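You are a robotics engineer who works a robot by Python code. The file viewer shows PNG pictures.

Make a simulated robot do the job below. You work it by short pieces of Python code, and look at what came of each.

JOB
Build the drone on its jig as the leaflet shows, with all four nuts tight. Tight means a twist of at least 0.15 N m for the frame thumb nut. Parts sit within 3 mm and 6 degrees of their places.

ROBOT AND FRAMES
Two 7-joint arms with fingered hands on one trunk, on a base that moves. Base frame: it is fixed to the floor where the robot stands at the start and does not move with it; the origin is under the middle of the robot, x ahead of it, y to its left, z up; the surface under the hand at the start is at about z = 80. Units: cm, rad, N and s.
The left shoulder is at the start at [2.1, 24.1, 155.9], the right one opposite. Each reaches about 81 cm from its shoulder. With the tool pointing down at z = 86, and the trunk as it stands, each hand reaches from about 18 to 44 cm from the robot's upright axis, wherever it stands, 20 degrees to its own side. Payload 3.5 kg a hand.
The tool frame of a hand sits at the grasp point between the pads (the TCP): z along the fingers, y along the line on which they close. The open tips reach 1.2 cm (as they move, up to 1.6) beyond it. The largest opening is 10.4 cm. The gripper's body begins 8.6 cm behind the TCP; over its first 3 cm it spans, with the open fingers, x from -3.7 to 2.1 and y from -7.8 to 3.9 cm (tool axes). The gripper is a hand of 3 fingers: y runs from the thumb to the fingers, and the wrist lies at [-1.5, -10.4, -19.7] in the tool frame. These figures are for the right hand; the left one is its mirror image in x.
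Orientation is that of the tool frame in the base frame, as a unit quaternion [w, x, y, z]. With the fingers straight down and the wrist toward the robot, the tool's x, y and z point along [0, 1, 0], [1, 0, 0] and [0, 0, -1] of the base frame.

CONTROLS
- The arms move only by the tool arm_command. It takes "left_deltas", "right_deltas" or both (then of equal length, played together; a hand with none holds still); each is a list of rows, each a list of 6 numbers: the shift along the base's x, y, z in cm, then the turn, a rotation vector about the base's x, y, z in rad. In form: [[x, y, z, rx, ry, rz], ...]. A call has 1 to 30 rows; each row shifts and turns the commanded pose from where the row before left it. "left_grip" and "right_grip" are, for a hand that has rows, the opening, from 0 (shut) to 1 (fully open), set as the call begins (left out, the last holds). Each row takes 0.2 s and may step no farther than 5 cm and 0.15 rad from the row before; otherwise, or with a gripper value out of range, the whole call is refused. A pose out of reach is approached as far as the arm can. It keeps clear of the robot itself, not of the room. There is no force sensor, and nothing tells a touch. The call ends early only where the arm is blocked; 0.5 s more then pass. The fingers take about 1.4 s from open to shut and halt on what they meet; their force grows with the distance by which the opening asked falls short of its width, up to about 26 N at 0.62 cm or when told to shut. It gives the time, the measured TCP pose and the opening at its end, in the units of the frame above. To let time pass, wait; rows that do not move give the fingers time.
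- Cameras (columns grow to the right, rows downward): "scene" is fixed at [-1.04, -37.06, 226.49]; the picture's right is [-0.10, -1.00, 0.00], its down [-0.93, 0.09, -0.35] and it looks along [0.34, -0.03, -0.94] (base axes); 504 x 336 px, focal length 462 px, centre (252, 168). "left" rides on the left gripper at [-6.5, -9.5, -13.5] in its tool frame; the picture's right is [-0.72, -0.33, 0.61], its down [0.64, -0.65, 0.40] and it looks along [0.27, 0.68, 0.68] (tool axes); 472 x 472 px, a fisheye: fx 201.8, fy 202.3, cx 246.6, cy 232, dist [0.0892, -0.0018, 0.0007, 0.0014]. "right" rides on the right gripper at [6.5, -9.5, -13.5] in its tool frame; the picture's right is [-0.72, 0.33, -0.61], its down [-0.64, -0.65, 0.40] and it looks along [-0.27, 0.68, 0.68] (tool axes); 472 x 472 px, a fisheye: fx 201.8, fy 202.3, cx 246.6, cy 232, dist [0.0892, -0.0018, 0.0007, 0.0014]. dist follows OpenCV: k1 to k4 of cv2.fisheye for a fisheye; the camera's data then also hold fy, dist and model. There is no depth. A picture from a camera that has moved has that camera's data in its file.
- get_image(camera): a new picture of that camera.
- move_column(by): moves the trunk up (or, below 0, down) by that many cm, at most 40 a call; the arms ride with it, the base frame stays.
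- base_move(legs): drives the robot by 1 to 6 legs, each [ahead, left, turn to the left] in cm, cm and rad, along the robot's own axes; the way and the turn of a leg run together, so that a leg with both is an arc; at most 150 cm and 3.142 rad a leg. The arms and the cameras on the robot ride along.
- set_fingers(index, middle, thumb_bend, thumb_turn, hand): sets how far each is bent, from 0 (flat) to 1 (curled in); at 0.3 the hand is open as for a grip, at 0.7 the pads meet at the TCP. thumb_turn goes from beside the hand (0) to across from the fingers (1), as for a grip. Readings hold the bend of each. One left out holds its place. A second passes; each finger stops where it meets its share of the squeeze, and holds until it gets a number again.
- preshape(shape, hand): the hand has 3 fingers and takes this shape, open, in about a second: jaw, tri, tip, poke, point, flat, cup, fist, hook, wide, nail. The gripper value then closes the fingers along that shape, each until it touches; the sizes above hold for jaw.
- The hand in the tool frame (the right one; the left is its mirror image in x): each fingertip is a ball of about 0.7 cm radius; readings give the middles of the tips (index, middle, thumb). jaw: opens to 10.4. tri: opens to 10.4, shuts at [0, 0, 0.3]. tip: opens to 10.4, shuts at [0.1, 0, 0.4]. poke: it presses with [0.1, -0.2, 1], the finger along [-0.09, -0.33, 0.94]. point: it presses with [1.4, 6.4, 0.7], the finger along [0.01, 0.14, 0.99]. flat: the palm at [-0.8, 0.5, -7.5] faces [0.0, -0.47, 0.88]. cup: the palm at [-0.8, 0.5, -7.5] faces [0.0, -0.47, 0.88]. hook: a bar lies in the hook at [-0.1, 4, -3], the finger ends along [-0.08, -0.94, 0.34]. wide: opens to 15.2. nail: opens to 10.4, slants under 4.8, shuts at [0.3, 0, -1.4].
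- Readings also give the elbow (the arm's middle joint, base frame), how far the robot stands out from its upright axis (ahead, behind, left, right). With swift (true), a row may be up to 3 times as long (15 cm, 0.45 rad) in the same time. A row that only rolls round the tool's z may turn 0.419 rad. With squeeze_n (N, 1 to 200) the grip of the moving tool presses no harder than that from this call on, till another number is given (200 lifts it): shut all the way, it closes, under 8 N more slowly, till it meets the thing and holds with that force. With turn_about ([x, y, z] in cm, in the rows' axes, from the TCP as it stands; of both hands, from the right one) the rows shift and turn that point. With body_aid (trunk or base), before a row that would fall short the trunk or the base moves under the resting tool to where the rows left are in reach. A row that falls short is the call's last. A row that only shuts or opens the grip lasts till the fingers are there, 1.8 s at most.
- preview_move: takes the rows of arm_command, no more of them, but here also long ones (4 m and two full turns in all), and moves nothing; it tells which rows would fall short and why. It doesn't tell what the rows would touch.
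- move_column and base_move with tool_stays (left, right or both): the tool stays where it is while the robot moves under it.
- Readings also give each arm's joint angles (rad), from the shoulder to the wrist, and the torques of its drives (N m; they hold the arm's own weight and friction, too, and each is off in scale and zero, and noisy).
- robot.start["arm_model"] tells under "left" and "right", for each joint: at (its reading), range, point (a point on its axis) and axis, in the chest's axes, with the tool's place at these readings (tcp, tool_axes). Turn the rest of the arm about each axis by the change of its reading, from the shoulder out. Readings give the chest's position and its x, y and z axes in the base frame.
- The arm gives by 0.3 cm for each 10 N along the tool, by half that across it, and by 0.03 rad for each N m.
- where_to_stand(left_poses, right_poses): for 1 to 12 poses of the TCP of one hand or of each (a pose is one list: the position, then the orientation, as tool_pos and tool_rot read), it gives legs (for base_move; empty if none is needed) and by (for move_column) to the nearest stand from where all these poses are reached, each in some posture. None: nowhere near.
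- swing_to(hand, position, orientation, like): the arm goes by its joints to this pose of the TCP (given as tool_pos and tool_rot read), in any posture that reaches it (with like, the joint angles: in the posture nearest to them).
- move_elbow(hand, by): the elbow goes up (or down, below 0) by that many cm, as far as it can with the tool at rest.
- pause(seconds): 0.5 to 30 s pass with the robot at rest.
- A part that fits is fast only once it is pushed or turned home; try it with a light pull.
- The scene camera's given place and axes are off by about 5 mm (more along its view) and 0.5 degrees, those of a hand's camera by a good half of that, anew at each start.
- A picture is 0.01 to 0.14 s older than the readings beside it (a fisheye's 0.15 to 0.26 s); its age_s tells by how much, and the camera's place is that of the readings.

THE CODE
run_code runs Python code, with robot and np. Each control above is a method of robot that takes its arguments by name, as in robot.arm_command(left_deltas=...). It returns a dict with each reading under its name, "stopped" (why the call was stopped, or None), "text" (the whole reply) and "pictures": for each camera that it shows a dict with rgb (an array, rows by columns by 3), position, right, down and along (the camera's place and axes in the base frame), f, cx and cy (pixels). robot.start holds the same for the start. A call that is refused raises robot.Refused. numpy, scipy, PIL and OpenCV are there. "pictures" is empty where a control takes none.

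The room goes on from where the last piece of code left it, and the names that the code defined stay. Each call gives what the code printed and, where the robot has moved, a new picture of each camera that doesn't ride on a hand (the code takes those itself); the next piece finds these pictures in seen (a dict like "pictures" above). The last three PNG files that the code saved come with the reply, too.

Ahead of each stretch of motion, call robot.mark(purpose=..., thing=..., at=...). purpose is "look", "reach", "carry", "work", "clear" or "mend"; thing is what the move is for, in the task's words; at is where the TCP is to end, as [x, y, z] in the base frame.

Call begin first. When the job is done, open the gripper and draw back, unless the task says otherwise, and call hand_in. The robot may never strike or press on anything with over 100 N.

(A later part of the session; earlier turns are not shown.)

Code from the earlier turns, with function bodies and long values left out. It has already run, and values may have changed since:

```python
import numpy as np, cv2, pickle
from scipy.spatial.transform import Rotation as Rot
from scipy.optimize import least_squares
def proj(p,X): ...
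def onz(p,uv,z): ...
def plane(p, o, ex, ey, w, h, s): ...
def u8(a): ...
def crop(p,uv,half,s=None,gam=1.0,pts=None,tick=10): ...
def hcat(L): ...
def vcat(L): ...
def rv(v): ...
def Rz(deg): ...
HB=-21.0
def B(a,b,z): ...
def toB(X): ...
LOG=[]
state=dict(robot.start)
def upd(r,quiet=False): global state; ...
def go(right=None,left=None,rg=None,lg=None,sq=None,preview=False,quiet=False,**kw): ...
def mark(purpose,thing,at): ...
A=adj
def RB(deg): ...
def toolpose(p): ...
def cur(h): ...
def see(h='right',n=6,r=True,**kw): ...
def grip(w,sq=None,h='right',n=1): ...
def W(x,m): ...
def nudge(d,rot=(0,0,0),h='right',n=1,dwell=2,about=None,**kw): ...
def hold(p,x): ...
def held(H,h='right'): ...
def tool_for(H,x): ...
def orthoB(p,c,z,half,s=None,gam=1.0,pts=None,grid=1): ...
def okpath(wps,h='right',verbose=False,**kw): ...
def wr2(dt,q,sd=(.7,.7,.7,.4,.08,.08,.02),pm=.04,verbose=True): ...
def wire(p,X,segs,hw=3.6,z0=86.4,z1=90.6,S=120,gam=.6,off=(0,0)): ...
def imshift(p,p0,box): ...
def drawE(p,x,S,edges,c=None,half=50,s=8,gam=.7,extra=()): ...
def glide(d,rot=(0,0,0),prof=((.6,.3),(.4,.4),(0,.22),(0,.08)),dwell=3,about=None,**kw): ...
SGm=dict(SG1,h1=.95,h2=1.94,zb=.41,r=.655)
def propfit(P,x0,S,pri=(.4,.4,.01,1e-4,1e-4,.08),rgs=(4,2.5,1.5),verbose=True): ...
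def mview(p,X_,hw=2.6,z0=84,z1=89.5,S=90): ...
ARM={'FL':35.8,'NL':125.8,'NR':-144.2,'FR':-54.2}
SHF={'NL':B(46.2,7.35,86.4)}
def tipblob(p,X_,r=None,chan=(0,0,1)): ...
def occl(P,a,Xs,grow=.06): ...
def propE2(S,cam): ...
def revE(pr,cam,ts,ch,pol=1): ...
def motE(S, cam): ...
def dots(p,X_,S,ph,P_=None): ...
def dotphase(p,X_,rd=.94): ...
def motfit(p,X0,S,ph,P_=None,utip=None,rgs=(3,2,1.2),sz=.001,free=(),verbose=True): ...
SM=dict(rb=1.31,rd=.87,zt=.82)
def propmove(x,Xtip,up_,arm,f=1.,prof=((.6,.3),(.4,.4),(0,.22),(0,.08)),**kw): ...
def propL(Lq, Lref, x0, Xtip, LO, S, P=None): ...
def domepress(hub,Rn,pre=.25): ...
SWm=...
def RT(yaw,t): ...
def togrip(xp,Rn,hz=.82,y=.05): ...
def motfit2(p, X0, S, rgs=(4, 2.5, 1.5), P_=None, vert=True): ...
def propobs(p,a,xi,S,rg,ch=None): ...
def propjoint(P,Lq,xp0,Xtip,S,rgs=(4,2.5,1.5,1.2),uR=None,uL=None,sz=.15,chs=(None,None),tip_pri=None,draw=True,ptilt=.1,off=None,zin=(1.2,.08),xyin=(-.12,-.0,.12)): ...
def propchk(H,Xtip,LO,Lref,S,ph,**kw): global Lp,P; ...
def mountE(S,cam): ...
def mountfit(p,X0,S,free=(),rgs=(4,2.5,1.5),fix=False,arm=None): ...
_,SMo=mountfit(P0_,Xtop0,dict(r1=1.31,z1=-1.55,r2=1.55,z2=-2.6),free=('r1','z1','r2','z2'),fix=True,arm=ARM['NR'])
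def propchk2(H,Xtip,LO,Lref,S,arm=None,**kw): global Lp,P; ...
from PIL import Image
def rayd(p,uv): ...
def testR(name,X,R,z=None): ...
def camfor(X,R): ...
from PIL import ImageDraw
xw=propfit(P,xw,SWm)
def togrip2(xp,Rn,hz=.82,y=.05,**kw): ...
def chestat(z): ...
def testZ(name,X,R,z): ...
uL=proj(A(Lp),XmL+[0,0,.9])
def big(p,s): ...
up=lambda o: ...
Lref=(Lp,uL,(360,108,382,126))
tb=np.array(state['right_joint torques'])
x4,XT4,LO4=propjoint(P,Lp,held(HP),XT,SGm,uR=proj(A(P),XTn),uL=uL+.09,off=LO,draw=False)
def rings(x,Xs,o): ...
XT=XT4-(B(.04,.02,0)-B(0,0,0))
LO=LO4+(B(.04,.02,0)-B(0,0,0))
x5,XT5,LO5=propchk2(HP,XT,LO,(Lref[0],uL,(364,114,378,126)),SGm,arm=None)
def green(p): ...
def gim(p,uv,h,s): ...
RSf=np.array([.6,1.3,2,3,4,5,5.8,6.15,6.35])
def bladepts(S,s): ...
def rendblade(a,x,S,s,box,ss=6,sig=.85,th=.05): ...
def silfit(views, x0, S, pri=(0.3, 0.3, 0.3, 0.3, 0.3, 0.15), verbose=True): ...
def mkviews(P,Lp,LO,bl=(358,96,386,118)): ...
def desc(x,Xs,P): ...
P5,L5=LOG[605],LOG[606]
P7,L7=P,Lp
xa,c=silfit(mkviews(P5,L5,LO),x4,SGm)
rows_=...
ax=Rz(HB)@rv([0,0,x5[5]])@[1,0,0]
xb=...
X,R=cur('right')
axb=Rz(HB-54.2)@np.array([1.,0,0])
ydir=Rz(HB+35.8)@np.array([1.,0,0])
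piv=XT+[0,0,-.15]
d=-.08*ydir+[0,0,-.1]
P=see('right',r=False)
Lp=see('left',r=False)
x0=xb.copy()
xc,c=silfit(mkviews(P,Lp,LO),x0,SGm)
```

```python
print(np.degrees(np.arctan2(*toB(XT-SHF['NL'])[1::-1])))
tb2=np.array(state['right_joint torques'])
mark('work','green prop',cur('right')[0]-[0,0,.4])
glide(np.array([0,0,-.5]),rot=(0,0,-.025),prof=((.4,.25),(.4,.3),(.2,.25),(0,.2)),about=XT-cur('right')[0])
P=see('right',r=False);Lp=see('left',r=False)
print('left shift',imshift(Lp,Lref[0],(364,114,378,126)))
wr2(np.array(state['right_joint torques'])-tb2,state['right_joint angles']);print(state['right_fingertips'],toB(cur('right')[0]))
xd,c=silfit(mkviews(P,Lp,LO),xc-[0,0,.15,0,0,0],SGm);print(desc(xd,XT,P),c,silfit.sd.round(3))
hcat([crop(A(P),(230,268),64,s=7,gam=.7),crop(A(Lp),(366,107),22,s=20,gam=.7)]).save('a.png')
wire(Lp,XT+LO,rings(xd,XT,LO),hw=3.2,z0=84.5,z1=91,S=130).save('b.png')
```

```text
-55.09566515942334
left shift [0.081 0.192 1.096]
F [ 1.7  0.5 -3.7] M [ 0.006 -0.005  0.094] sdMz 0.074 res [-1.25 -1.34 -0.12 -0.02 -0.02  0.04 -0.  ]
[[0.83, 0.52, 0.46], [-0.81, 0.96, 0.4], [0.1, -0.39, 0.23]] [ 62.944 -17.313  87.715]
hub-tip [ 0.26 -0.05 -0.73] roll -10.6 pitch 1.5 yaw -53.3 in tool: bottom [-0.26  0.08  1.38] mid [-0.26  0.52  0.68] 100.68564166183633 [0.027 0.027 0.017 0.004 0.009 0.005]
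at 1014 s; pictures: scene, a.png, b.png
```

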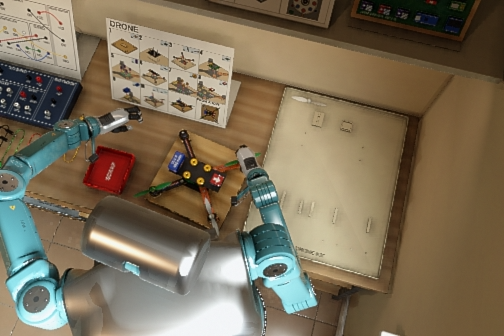

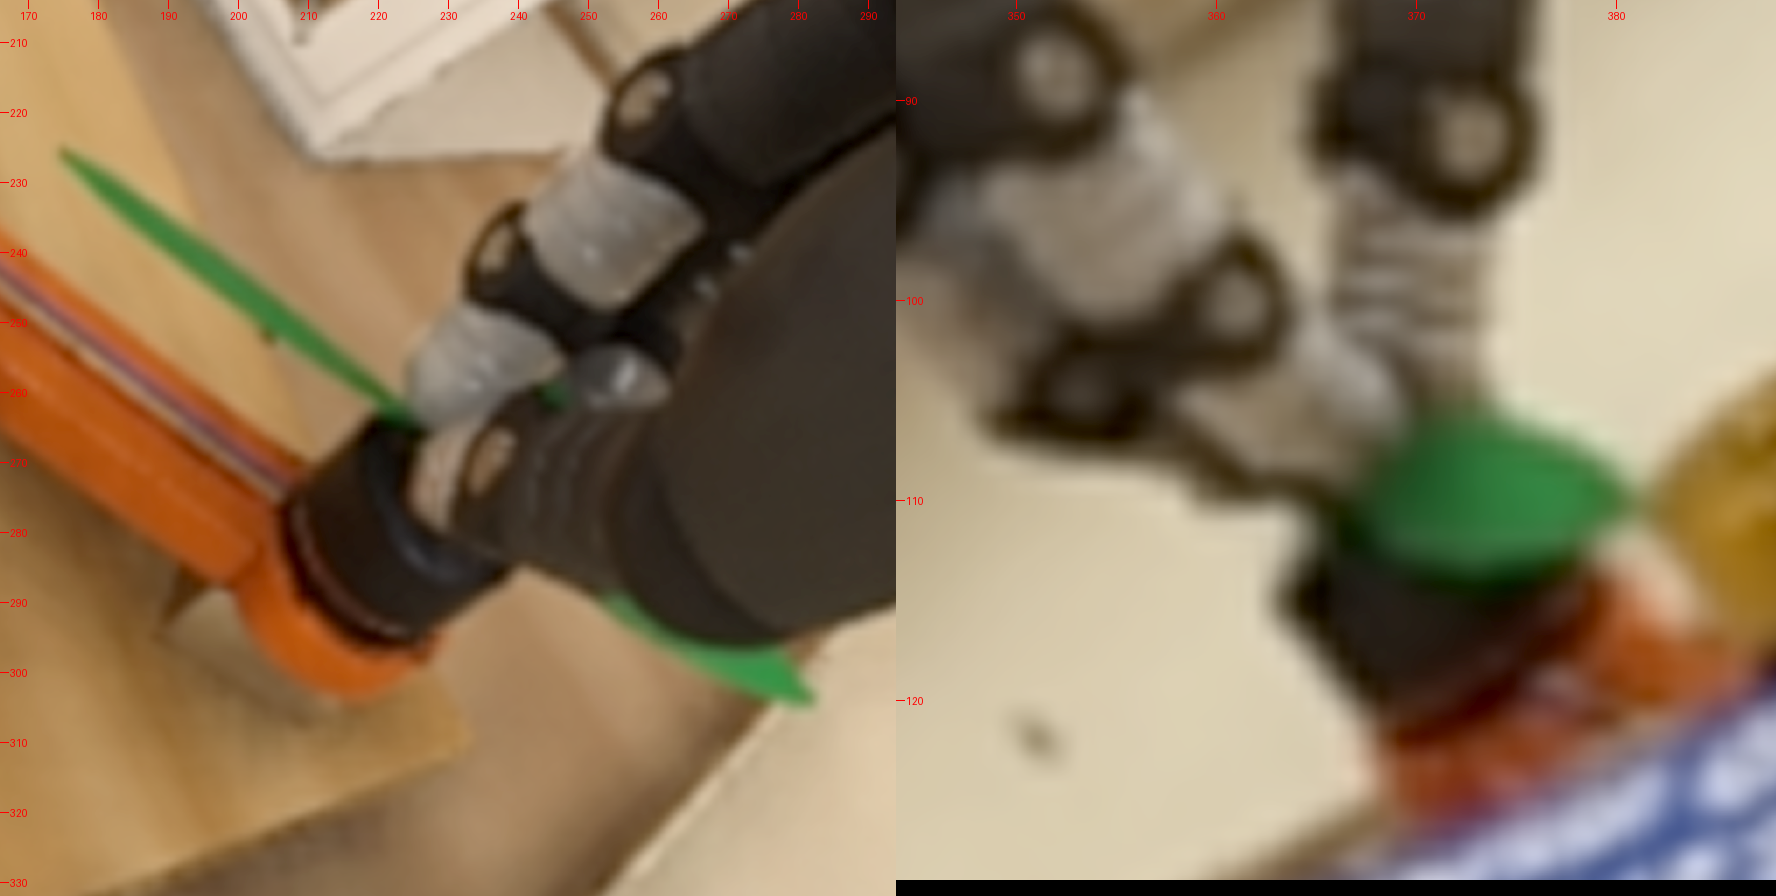

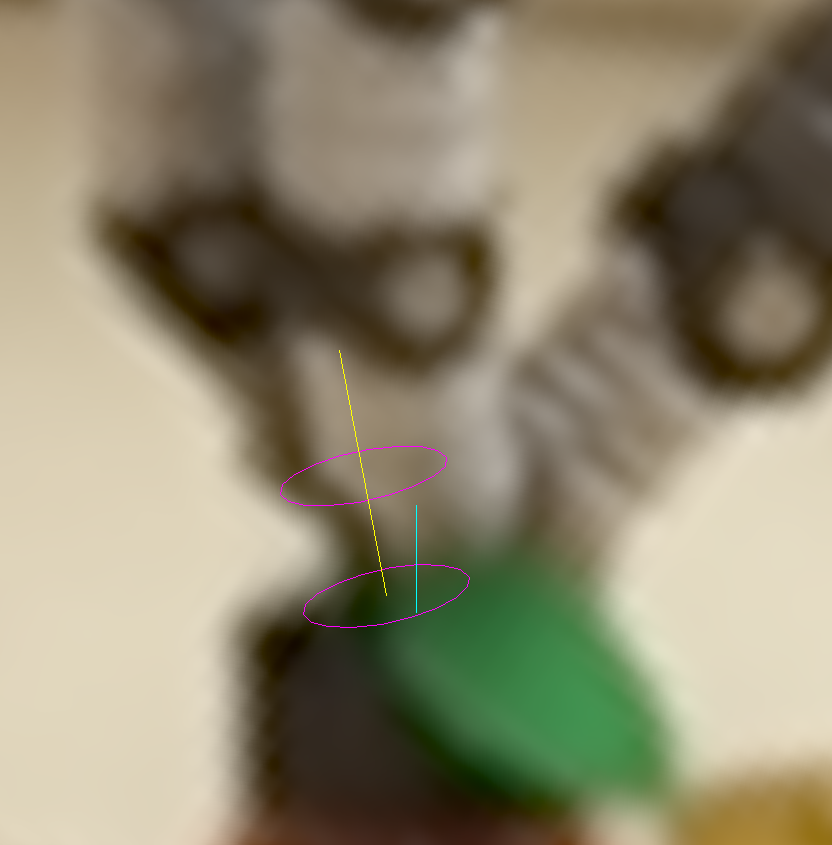

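```python
nudge([0,0,-.4],n=2,dwell=3)
P=see('right',r=False);Lp=see('left',r=False)
print('left shift',imshift(Lp,Lref[0],(364,114,378,126)))
wr2(np.array(state['right_joint torques'])-tb2,state['right_joint angles']);print(state['right_fingertips'],toB(cur('right')[0]))
xe,c=silfit(mkviews(P,Lp,LO),xd,SGm);print(desc(xe,XT,P),c,silfit.sd.round(3))
hcat([crop(A(P),(230,268),64,s=7,gam=.7),crop(A(Lp),(366,107),22,s=20,gam=.7)]).save('a.png')
```

```text
left shift [-0.574  0.414  1.057]
F [-1.1  0.1 -7.4] M [ 0.004 -0.002  0.153] sdMz 0.075 res [-0.41 -1.13 -0.82  0.09 -0.04  0.01 -0.  ]
[[0.77, 0.6, 0.38], [-0.75, 0.98, 0.52], [0.1, -0.39, 0.23]] [ 62.961 -17.297  87.698]
hub-tip [ 0.24 -0.04 -0.7 ] roll -9.8 pitch 1.3 yaw -53.2 in tool: bottom [-0.25  0.06  1.32] mid [-0.24  0.49  0.62] 99.78971885557613 [0.024 0.026 0.015 0.004 0.009 0.005]
at 1015 s; pictures: scene, a.png
```

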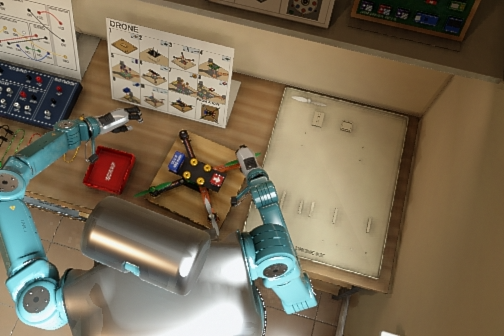

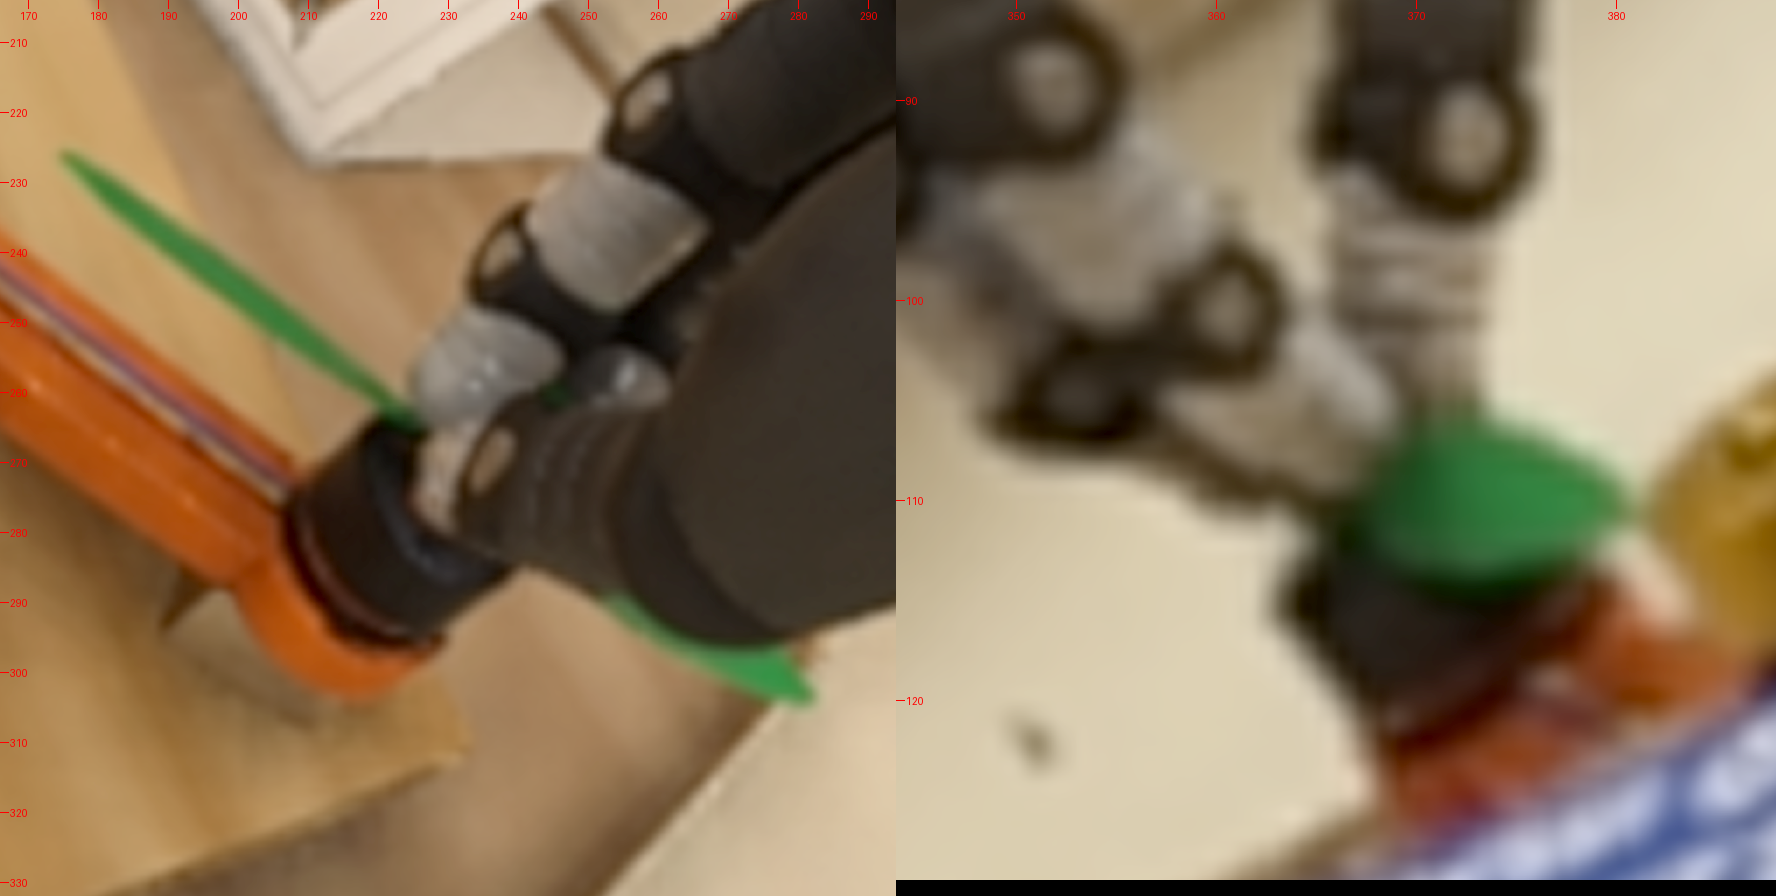

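```python
mark('clear','green prop on the far right motor',cur('right')[0]+[0,0,3.5])
upd(robot.arm_command(right_deltas=[[0,0,.55,0,0,0],[0.]*6,[0.]*6],right_grip=1.5/10.4,squeeze_n=30))
print(state['right_fingertips'],state['right_width'])
X,R=cur('right')
Rw=RT(0,9);xwp=xw.copy();Xh=xw[:3]+[0,0,6.5]-Rw@np.array([-.05,.1,.35])+(B(-1.2,0,0)-B(0,0,0))
wR=[(X+[0,0,4],RT(34,15)),(B(80,-27,92),RT(12,11)),(Xh,Rw)]
P=see('right',r=False);Lp=see('left',r=False)
hcat([crop(A(P),(230,268),64,s=7,gam=.7),crop(A(Lp),(366,107),22,s=20,gam=.7)]).save('a.png')
# the hand's side outline, in tool y,z
Xt,Rt=toolpose(P);aL=A(Lp);S_=60
im=u8(plane(aL,Xt+LO+Rt@np.array([.5,8,-14]),-Rt[:,1],Rt[:,2],14,16,S_));I=Image.fromarray(u8(255*(im/255.)**.7));dr=ImageDraw.Draw(I)
for y in range(-6,9):
    dr.text(((8-y)*S_+2,2),str(y),fill=(255,0,0))
    for z in range(-14,3):dr.ellipse([(8-y)*S_-2,(z+14)*S_-2,(8-y)*S_+2,(z+14)*S_+2],fill=(0,200,255))
for z in range(-14,3):dr.text((2,(z+14)*S_+2),str(z),fill=(255,0,0))
I.save('b.png');print(okpath(wR))
```

```text
[[0.89, 1.64, 0.37], [-0.9, 1.79, 0.35], [0.03, -1.62, 0.19]] 1.93
True
at 1016 s; pictures: scene, a.png, b.png
```

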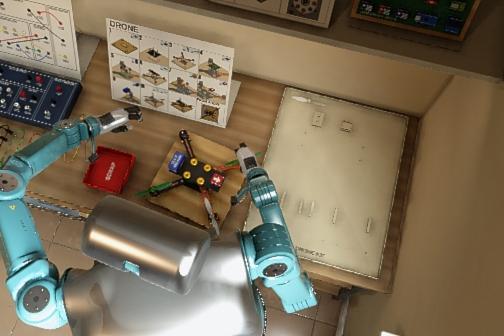

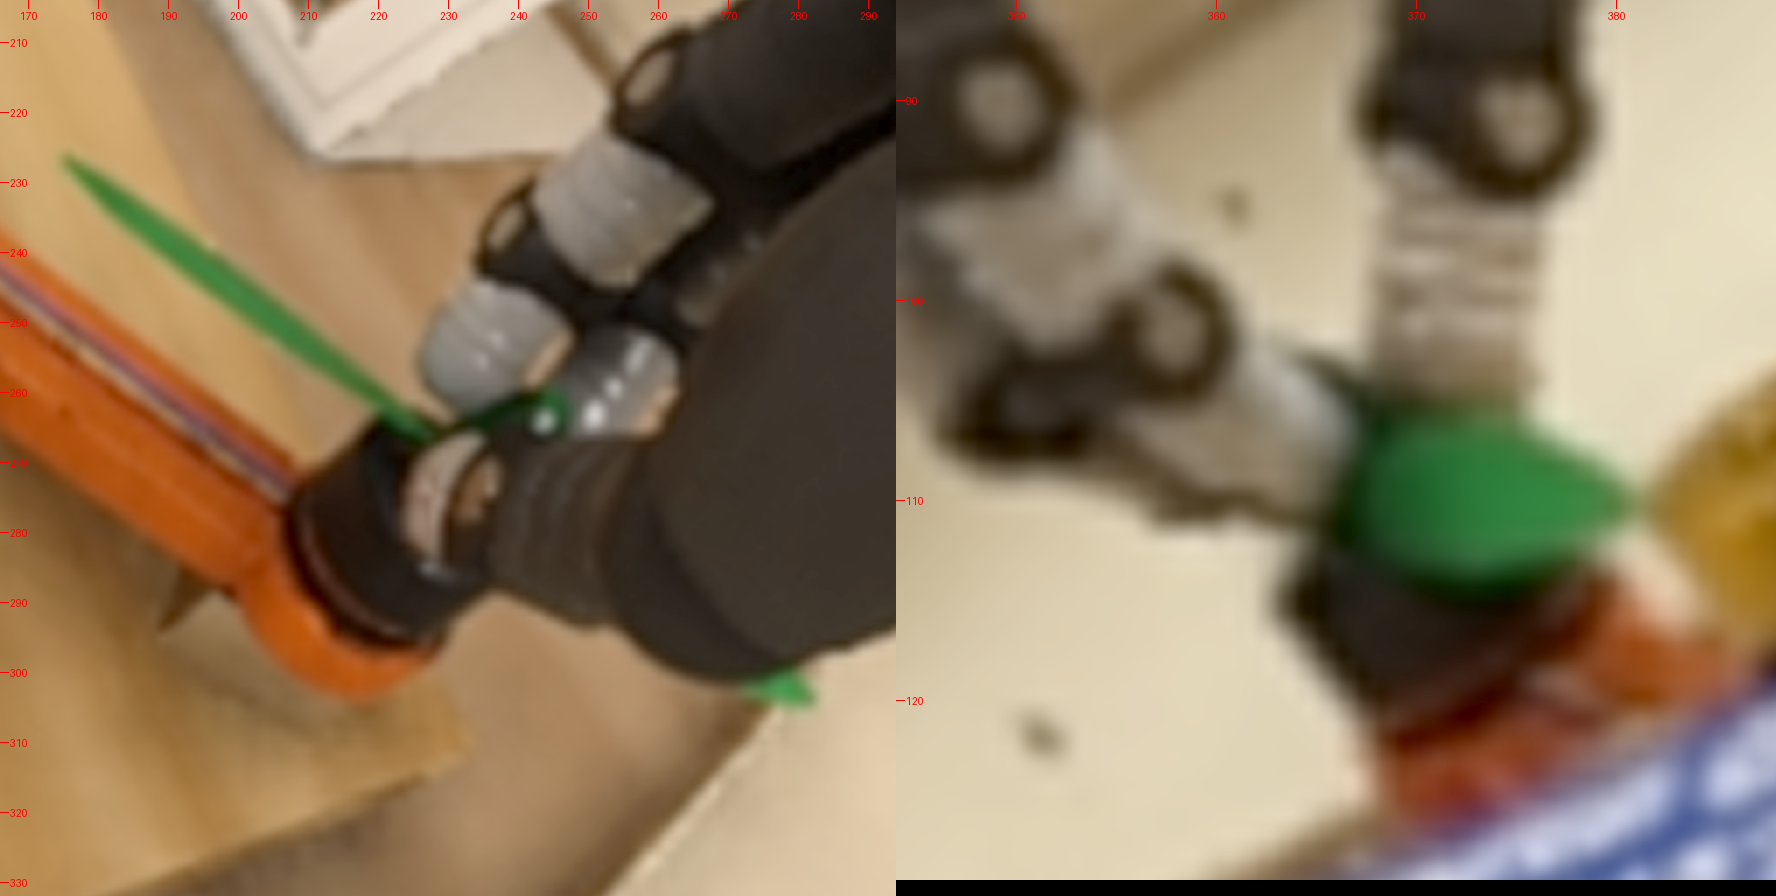

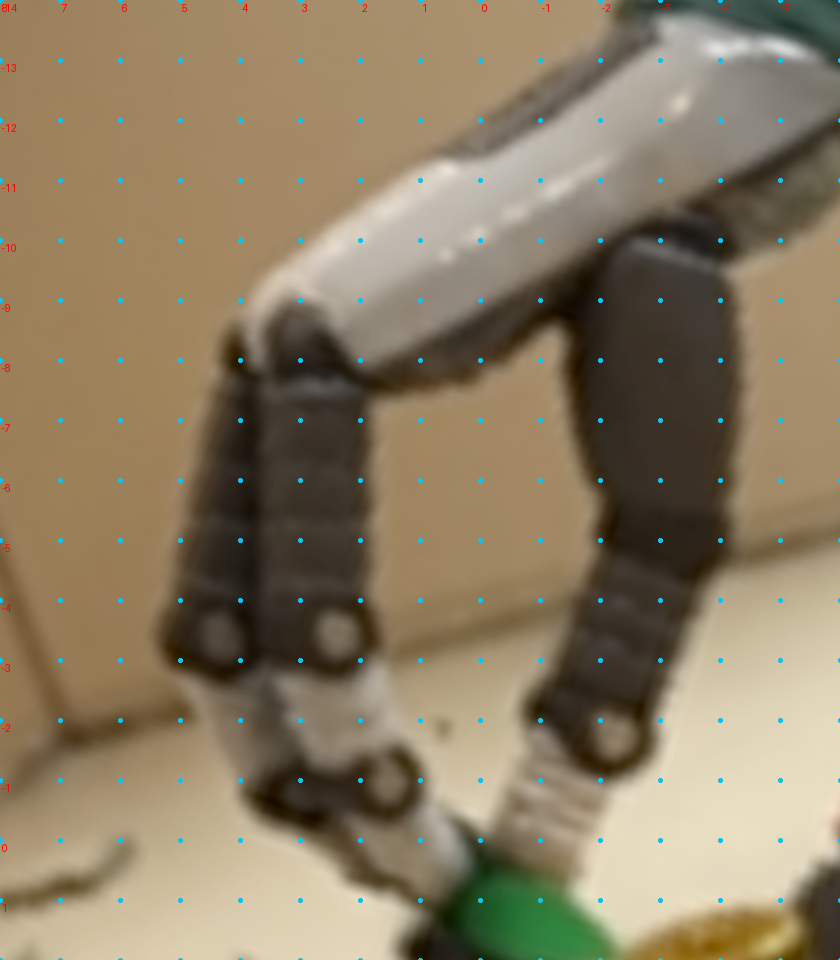

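```python
Rw=RT(0,6);Xh=xw[:3]+[0,0,3.3]-Rw@np.array([-.05,.1,.35])+(B(-.6,0,0)-B(0,0,0))
X,R=cur('right')
wR=[(X+[0,0,4]-.5*ydir,RT(34,17)),(B(78,-26,92),RT(15,11)),(Xh+[0,0,2]+(B(-1.2,.3,0)-B(0,0,0)),RT(0,6)),(Xh,Rw)]
if okpath(wR):
    mark('reach','white prop',Xh)
    go(right=wR,rg=1.45/10.4,dwell=3)
    P=see('right',r=False);Lp=see('left',r=False)
    print(state['right_fingertips'],state['right_width'])
    xw3=propfit(P,xw,SWm);xw4=propfit(P,xw3,SWm,pri=(.4,.4,.3,1e-4,1e-4,.08))
    big(P,2).save('r.png')
    crop(A(Lp),(366,107),26,s=17,gam=.7).save('b.png')
```

```text
right B [ 92.034 -33.043  84.06 ] rot/down [-0.2 -5.7 -0.2] w 1.56 elbow [ 51.9 -37.3 103.4] q [0.648, 0.445, 0.168, 0.997, 0.161, -0.902, 0.169]
t 1019.0 chest [ 17.5 -13.2 125.1] [8.36, -19.46, 0.132]
[[0.86, 1.37, 0.36], [-0.9, 1.52, 0.37], [0.03, -1.61, 0.28]] 1.56
617 prop [ 92.995 -32.953  80.46 ] tilt [-0.  0.] yaw 89.4 in tool [0.07 0.59 3.64]
617 prop [ 92.906 -32.944  80.563] tilt [ 0. -0.] yaw 89.3 in tool [0.08 0.51 3.53]
at 1019 s; pictures: scene, r.png, b.png
```

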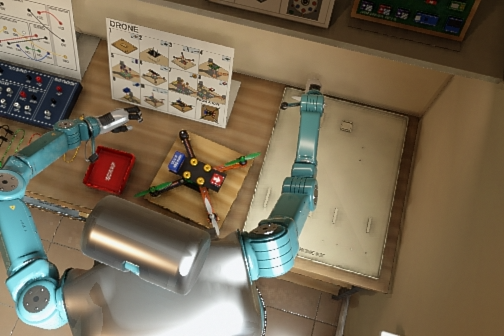

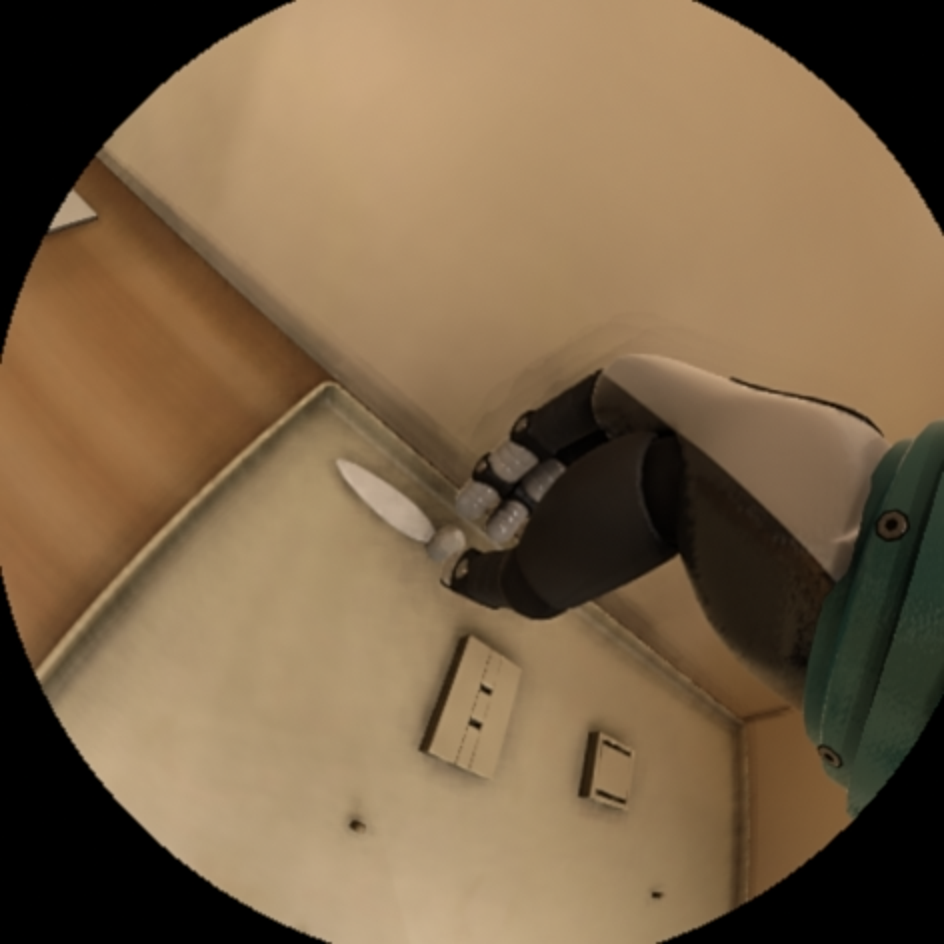

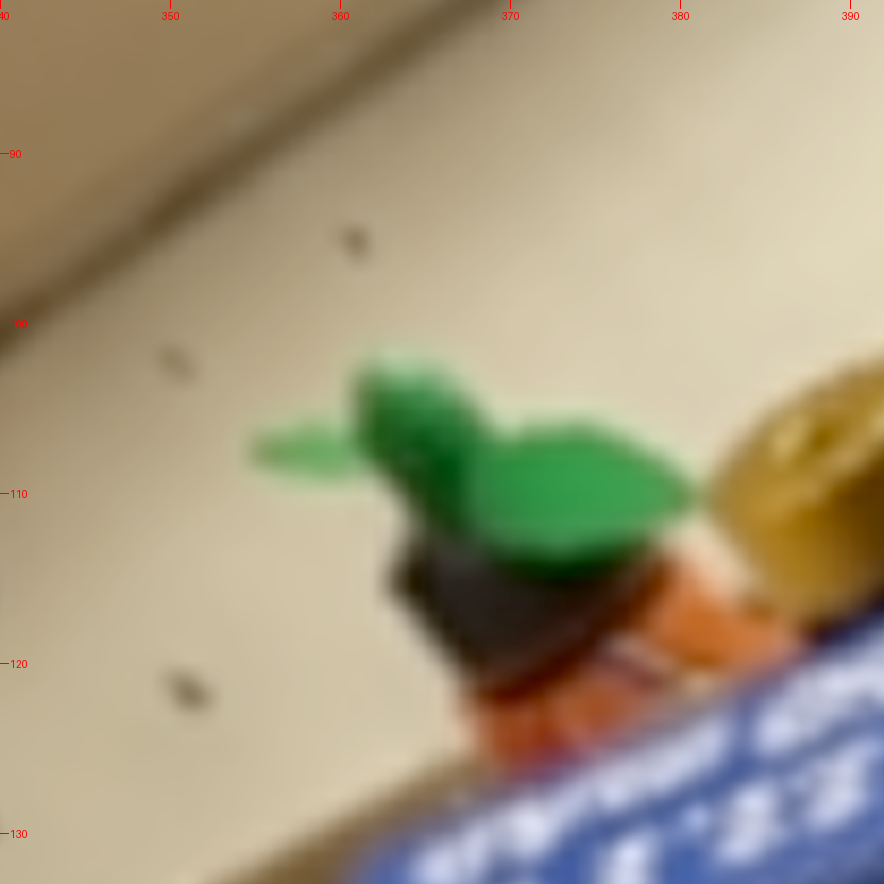

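```python
hcat([orthoB(P,(96,-21),80.0,5),orthoB(LOG[595],(96,-24),80.0,5)]).save('a.png')
drawE(P,xw3,SWm,propE2,half=64,s=7,gam=.9).save('b.png')
print([ (k,np.round(v,2)) for k,v in zip('abz',toB(A(P)['position']))])
xfr=propL(Lp,(Lref[0],uL,(364,116,376,126)),np.r_[XT-[0,0,.7],0,0,np.radians(-54)],XT,LO,SGm)
```

```text
[('a', np.float64(81.65)), ('b', np.float64(-26.98)), ('z', np.float64(95.94))]
618 hub below tip 0.80 tilt [-0.5  0.6] yaw -55.9 61
at 1019 s; pictures: a.png, b.png
```

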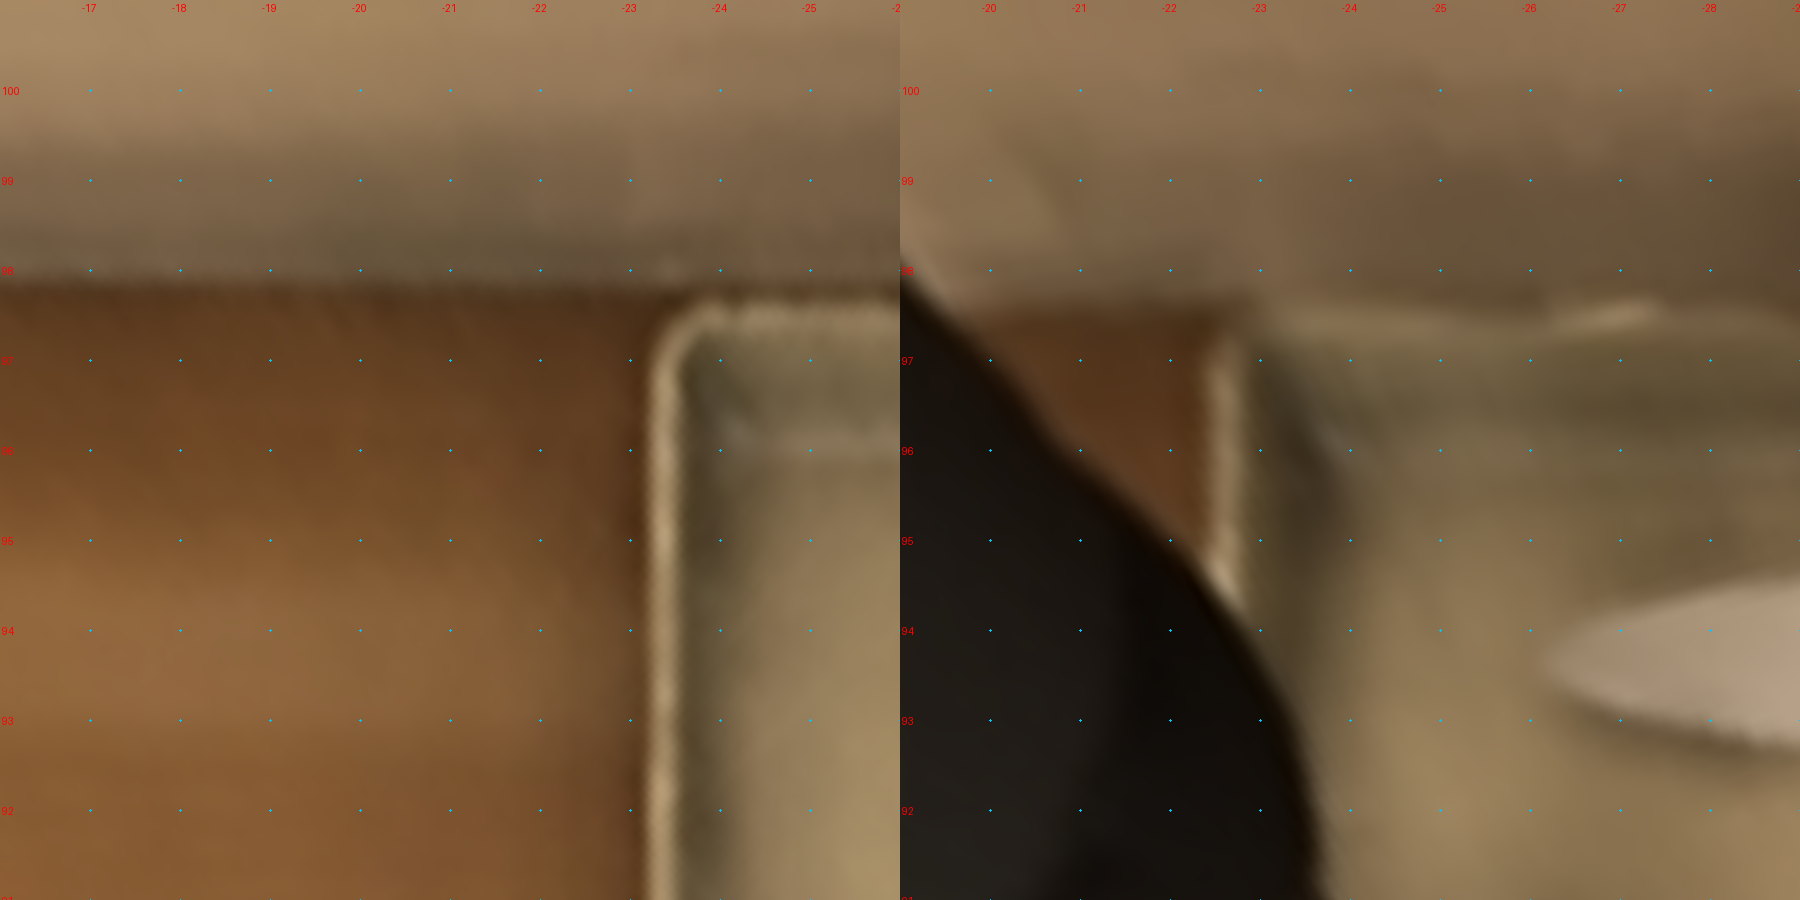

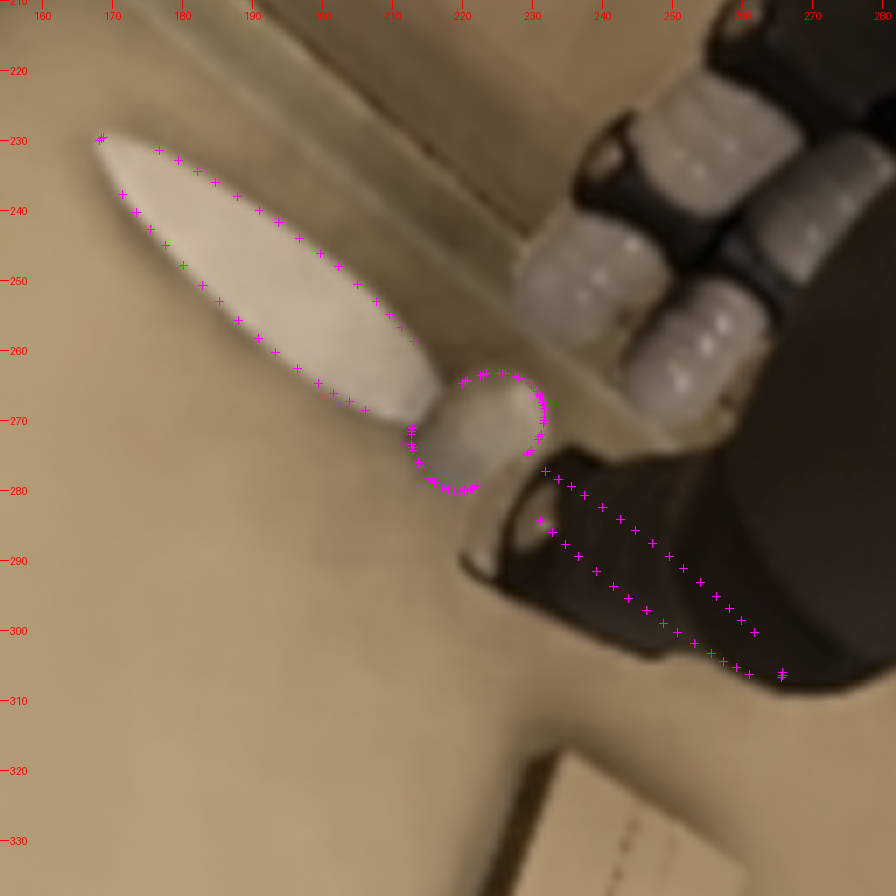

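```python
xww=xw3.copy();xww[:3]=.7*xw3[:3]+.3*xw4[:3]
tb=np.array(state['right_joint torques'])
X,R=cur('right');Rn=RT(-.5,4.5);Xn=xww[:3]+[0,0,.76]-Rn@np.array([-.02,.05,.35]);print(toB(Xn),toB(Xn-X))
glide(Xn-X,rot=Rot.from_matrix(Rn@R.T).as_rotvec(),prof=((.55,.15),(.45,.25),(0,.3),(0,.22),(0,.08)),dwell=3)
wr2(np.array(state['right_joint torques'])-tb,state['right_joint angles'])
P=see('right',r=False);x1=propfit(P,xww,SWm)
print(state['right_fingertips'],toB(cur('right')[0]))
drawE(P,x1,SWm,propE2,half=64,s=7,gam=.9).save('b.png')
```

```text
[ 92.891 -32.93   81.596] [ 0.848  0.081 -2.427]
F [-0.4 -0.  -1.9] M [-0.006 -0.001 -0.05 ] sdMz 0.047 res [ 0.43  0.16 -0.77 -0.16 -0.   -0.    0.  ]
619 prop [ 92.841 -32.845  80.489] tilt [-0. -0.] yaw 89.6 in tool [ 0.01 -0.11  1.14]
[[0.86, 1.37, 0.36], [-0.9, 1.52, 0.37], [0.03, -1.61, 0.28]] [ 92.863 -32.855  81.632]
at 1021 s; pictures: scene, b.png
```

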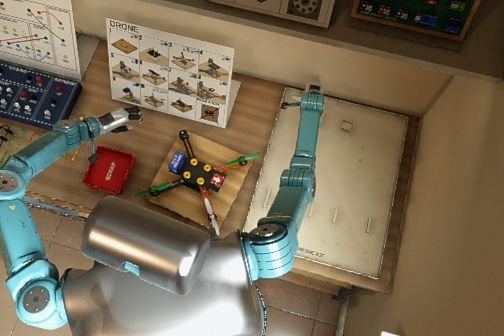

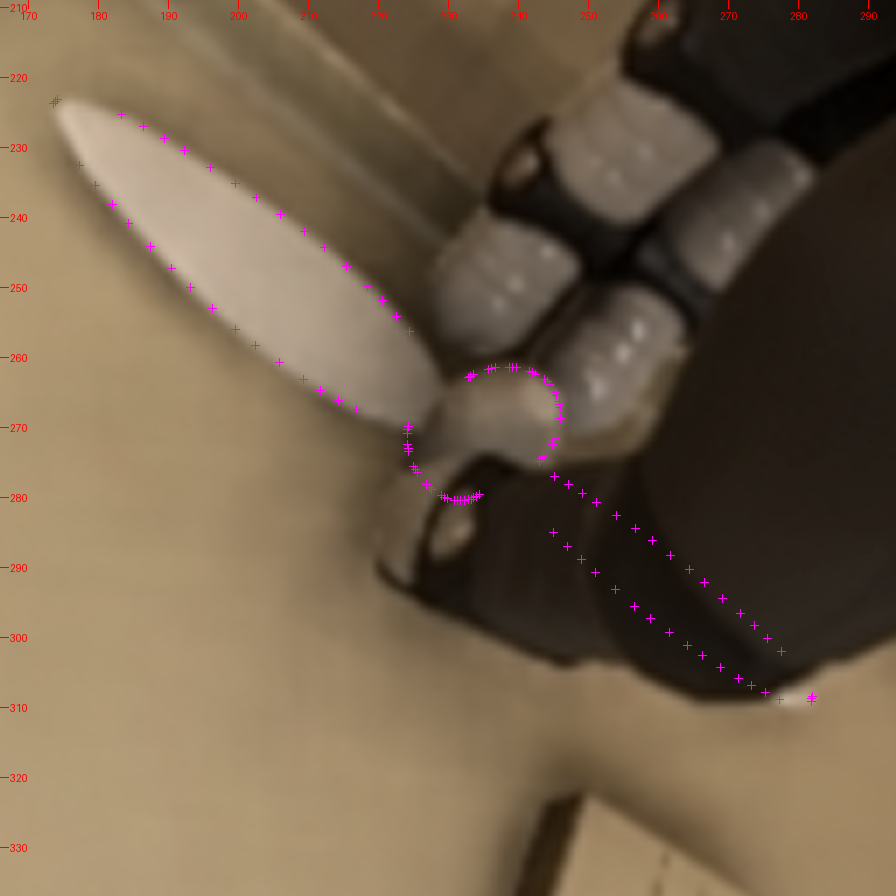

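```python
grip(0,sq=6)
P=see('right',r=False);x1=propfit(P,x1,SWm,pri=(.3,.3,.03,.06,.06,.08))
wr2(np.array(state['right_joint torques'])-tb,state['right_joint angles'])
i1=drawE(P,x1,SWm,propE2,half=64,s=7,gam=.9)
HP=hold(P,x1)
mark('carry','white prop',B(67.5,4.2,91))
e=B(-1,0,0)-B(0,0,0)
upd(robot.arm_command(right_deltas=[[float(v) for v in np.r_[e*f+[0,0,z],0,0,0]] for f,z in((0,.3),(0,.6),(.1,.8),(.3,1.),(.3,.8))]+[[0.]*6]*3))
P=see('right',r=False);x2=propfit(P,held(HP),SWm,pri=(.2,.2,.1,.1,.1,.1))
print(state['right_fingertips'],state['right_width'],toB(cur('right')[0]))
hcat([i1,drawE(P,x2,SWm,propE2,half=64,s=7,gam=.9)]).save('b.png')
```

```text
width 0.53 [[0.94, 0.92, 0.39], [-0.83, 0.96, 0.45], [-0.02, -1.28, 0.33]] [0.69, 0.69, 0.68, 1.0] t 1021.9
620 prop [ 92.653 -32.93   80.489] tilt [ 0.6 -1. ] yaw 90.1 in tool [-0.07 -0.27  1.12]
F [ 2.9  0.1 -3.8] M [-0.006 -0.001 -0.031] sdMz 0.047 res [ 0.15 -0.12 -0.59  0.01 -0.02 -0.    0.  ]
621 prop [ 92.021 -32.905  83.952] tilt [-0.7  1.1] yaw 84.4 in tool [-0.04 -0.17  1.12]
[[0.94, 0.92, 0.39], [-0.83, 0.96, 0.45], [-0.02, -1.28, 0.33]] 0.5 [ 92.098 -32.867  85.085]
at 1024 s; pictures: scene, b.png
```

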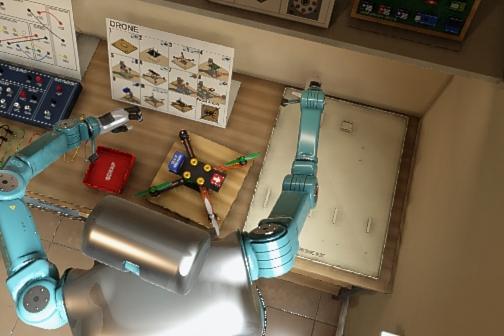

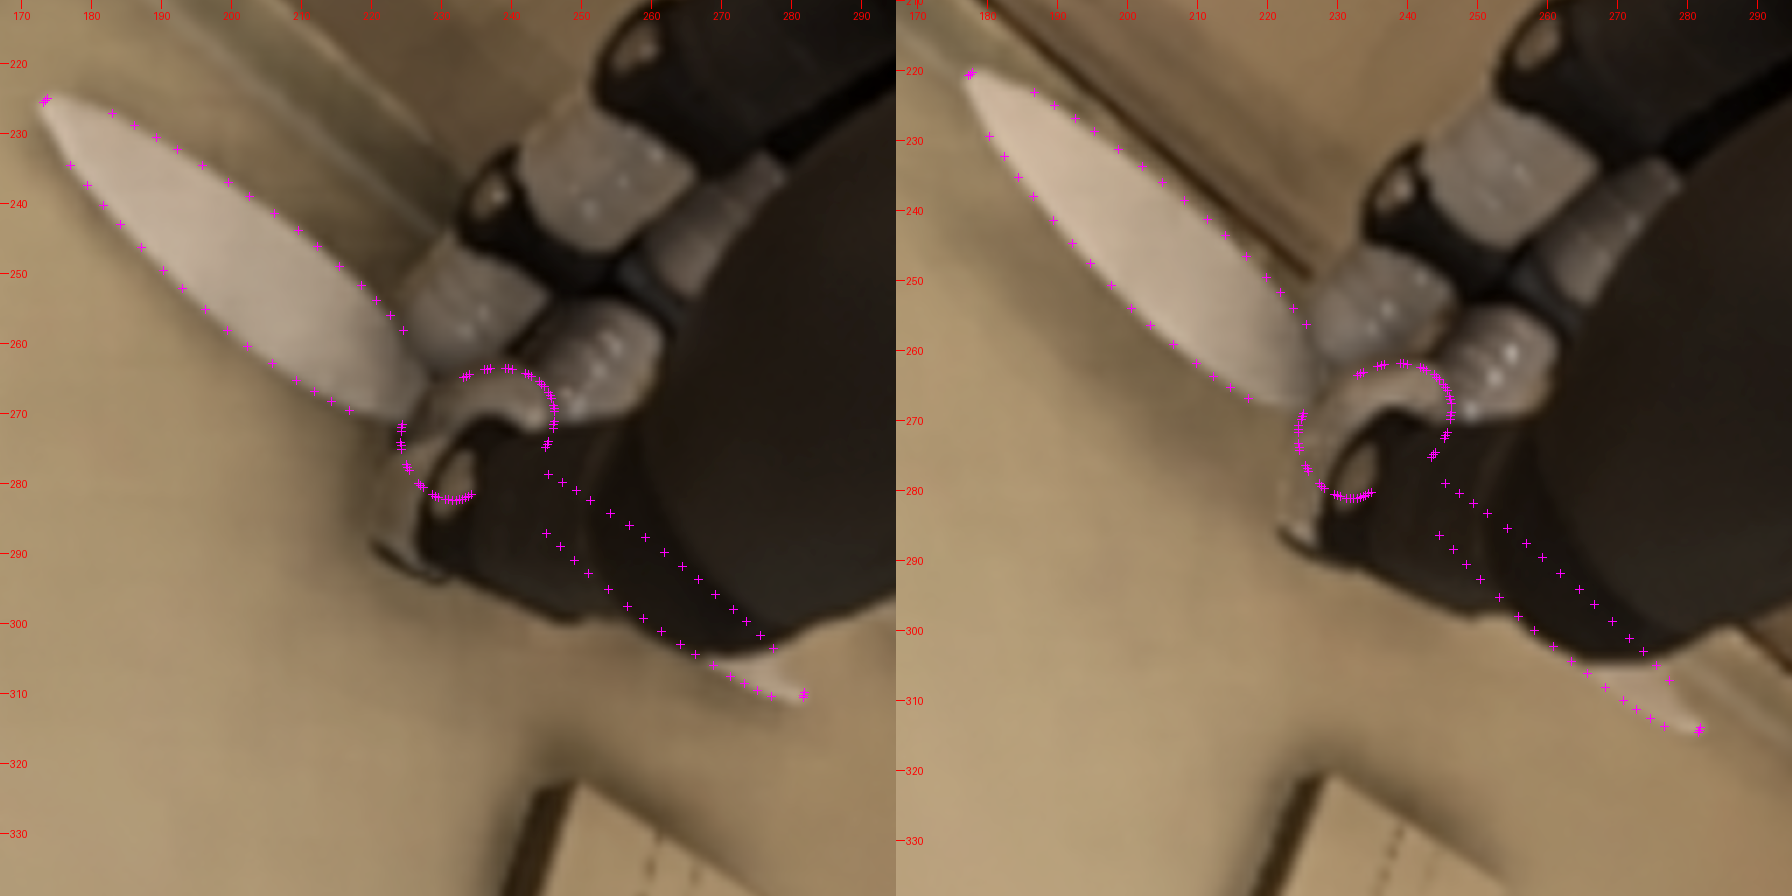

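```python
HP=hold(P,x2)
ob=[(LOG[593] if LOG[593]['cam']=='left' else Lp,np.array([420,270])/2),(LOG[595],np.array([820,257])/2),(LOG[603],np.array([695,278])/2)]
s=least_squares(lambda X:np.concatenate([proj(A(p),X)-u for p,u in ob]),B(86,-7,105));print('leaflet corner',toB(s.x),s.fun.round(1))
ims=[];obs=[]
for i in (592,595,600,603):
    p=LOG[i];u=tipblob(p,B(67.4,4.1,87.15),r=1.6);obs.append((p,u));print(i,u,toB(onz(A(p),u,87.17)));ims.append(crop(A(p),u,14,s=15,gam=.6,pts=[u]))
hcat(ims).save('a.png')
Lp=see('left',r=False)
XmL=motfit2(Lp,B(67.45,4.15,86.25),SM);uL=proj(A(Lp),XmL+[0,0,.9]);obs.append((Lp,uL))
s=least_squares(lambda X:np.concatenate([proj(A(p),X)-u for p,u in obs]),B(67.5,4.2,87.2));print(toB(s.x),s.fun.round(2))
XF=s.x.copy();XF[2]=87.18
xt=np.r_[XF+[0,0,2.2],0,0,np.radians(215.2)]
Xn,Rn=tool_for(HP,xt);print(toB(Xn),np.degrees(toB(Rot.from_matrix(Rn@RB(130).T).as_rotvec())))
wR=[(B(87,-31,90),RT(8,4.5)),(B(74,-21,94.5),RT(55,4.5)),(B(67,-5,94.5),RT(108,4.5)),(Xn+[0,0,2],Rn),(Xn,Rn)]
print(okpath(wR+[(Xn-[0,0,3.3],Rn)],verbose=True))
testZ('FL',Xn-[0,0,3],Rn,125.1)
```

```text
leaflet corner [ 90.42   -7.509 106.355] [-0.3 -0.   0.  -0.1 -0.1  0.3]
592 [187.659 148.582] [67.495  4.182 87.17 ]
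595 [226.564  98.34 ] [68.301  3.691 87.17 ]
600 [232.236  88.72 ] [67.473  4.351 87.17 ]
603 [165.145 130.147] [68.332  3.878 87.17 ]
622 motor [67.537  4.236 86.304] 38 med 0.21
[67.955  3.78  87.194] [ 0.65  1.73 -1.07 -1.3   0.94  1.63 -1.79 -0.21 -1.08 -1.38]
[67.901  3.807 90.514] [3.791 4.3   0.54 ]
22 ['every row is in reach']
True
FL 125.1 err 0.0 d 57.7 [ 1.14  0.07 -0.54  0.49  1.24 -1.52 -1.65]
at 1024 s; pictures: scene, a.png
```

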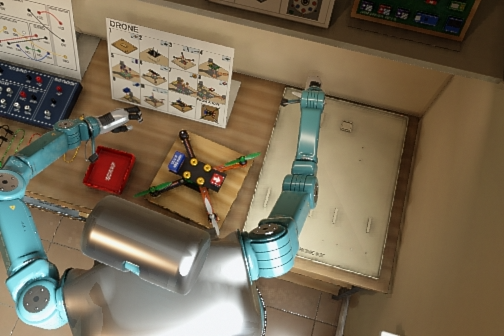

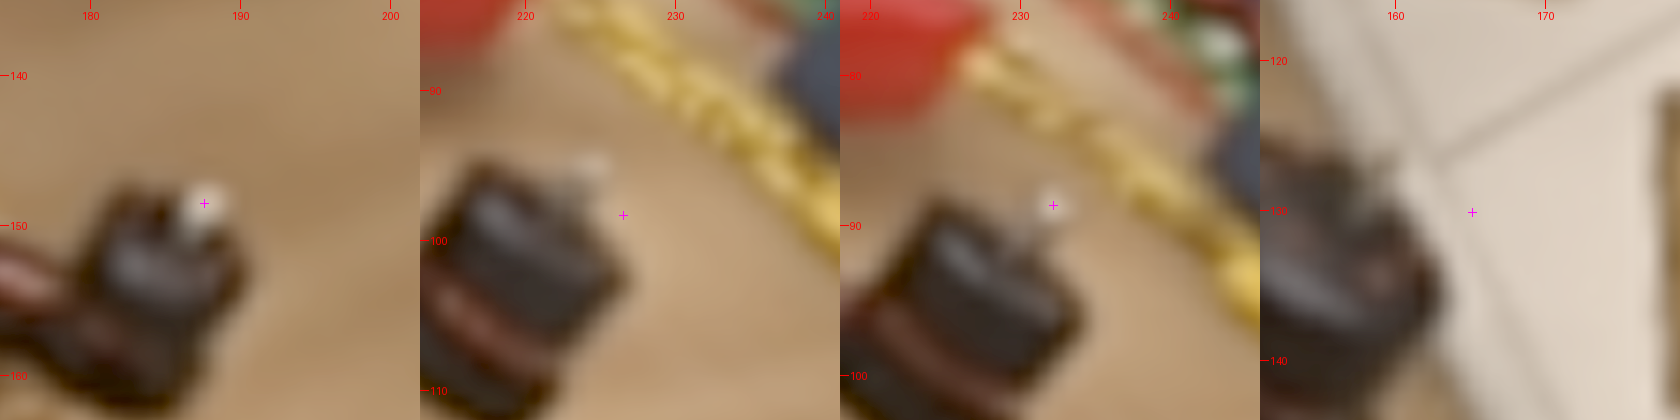

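```python
XF=B(67.5,4.22,87.18)
xt=np.r_[XF+[0,0,2.3],0,0,np.radians(215.2)]
Xn,Rn=tool_for(HP,xt)
wR=[(B(87,-31,90),RT(8,4.5)),(B(74,-21,94.5),RT(55,4.5)),(B(67,-5,94.6),RT(108,4.5)),(Xn+[0,0,4],Rn)]
if okpath(wR):
    mark('carry','white prop',Xn)
    go(right=wR,dwell=1)
    Pa=see('right',r=False);xa=propfit(Pa,held(HP),SWm,pri=(.2,.2,.1,.1,.1,.1))
    print(state['right_fingertips'])
    big(Pa,2).save('r.png')
```

```text
right B [67.603  4.206 94.6  ] rot/down [  6.8  -2.  130.2] w 0.33 elbow [ 56.1 -22.3 111.5] q [1.133, 0.124, -0.531, 0.773, 1.264, -1.642, -1.424]
t 1028.5 chest [ 17.6 -13.3 125.1] [8.36, -19.46, 0.132]
623 prop [67.498  4.229 93.272] tilt [ 2.2 -1.5] yaw -147.2 in tool [ 0.04 -0.04  1.25]
[[0.94, 0.92, 0.39], [-0.83, 0.96, 0.45], [0.01, -1.09, 0.37]]
at 1029 s; pictures: scene, r.png
```

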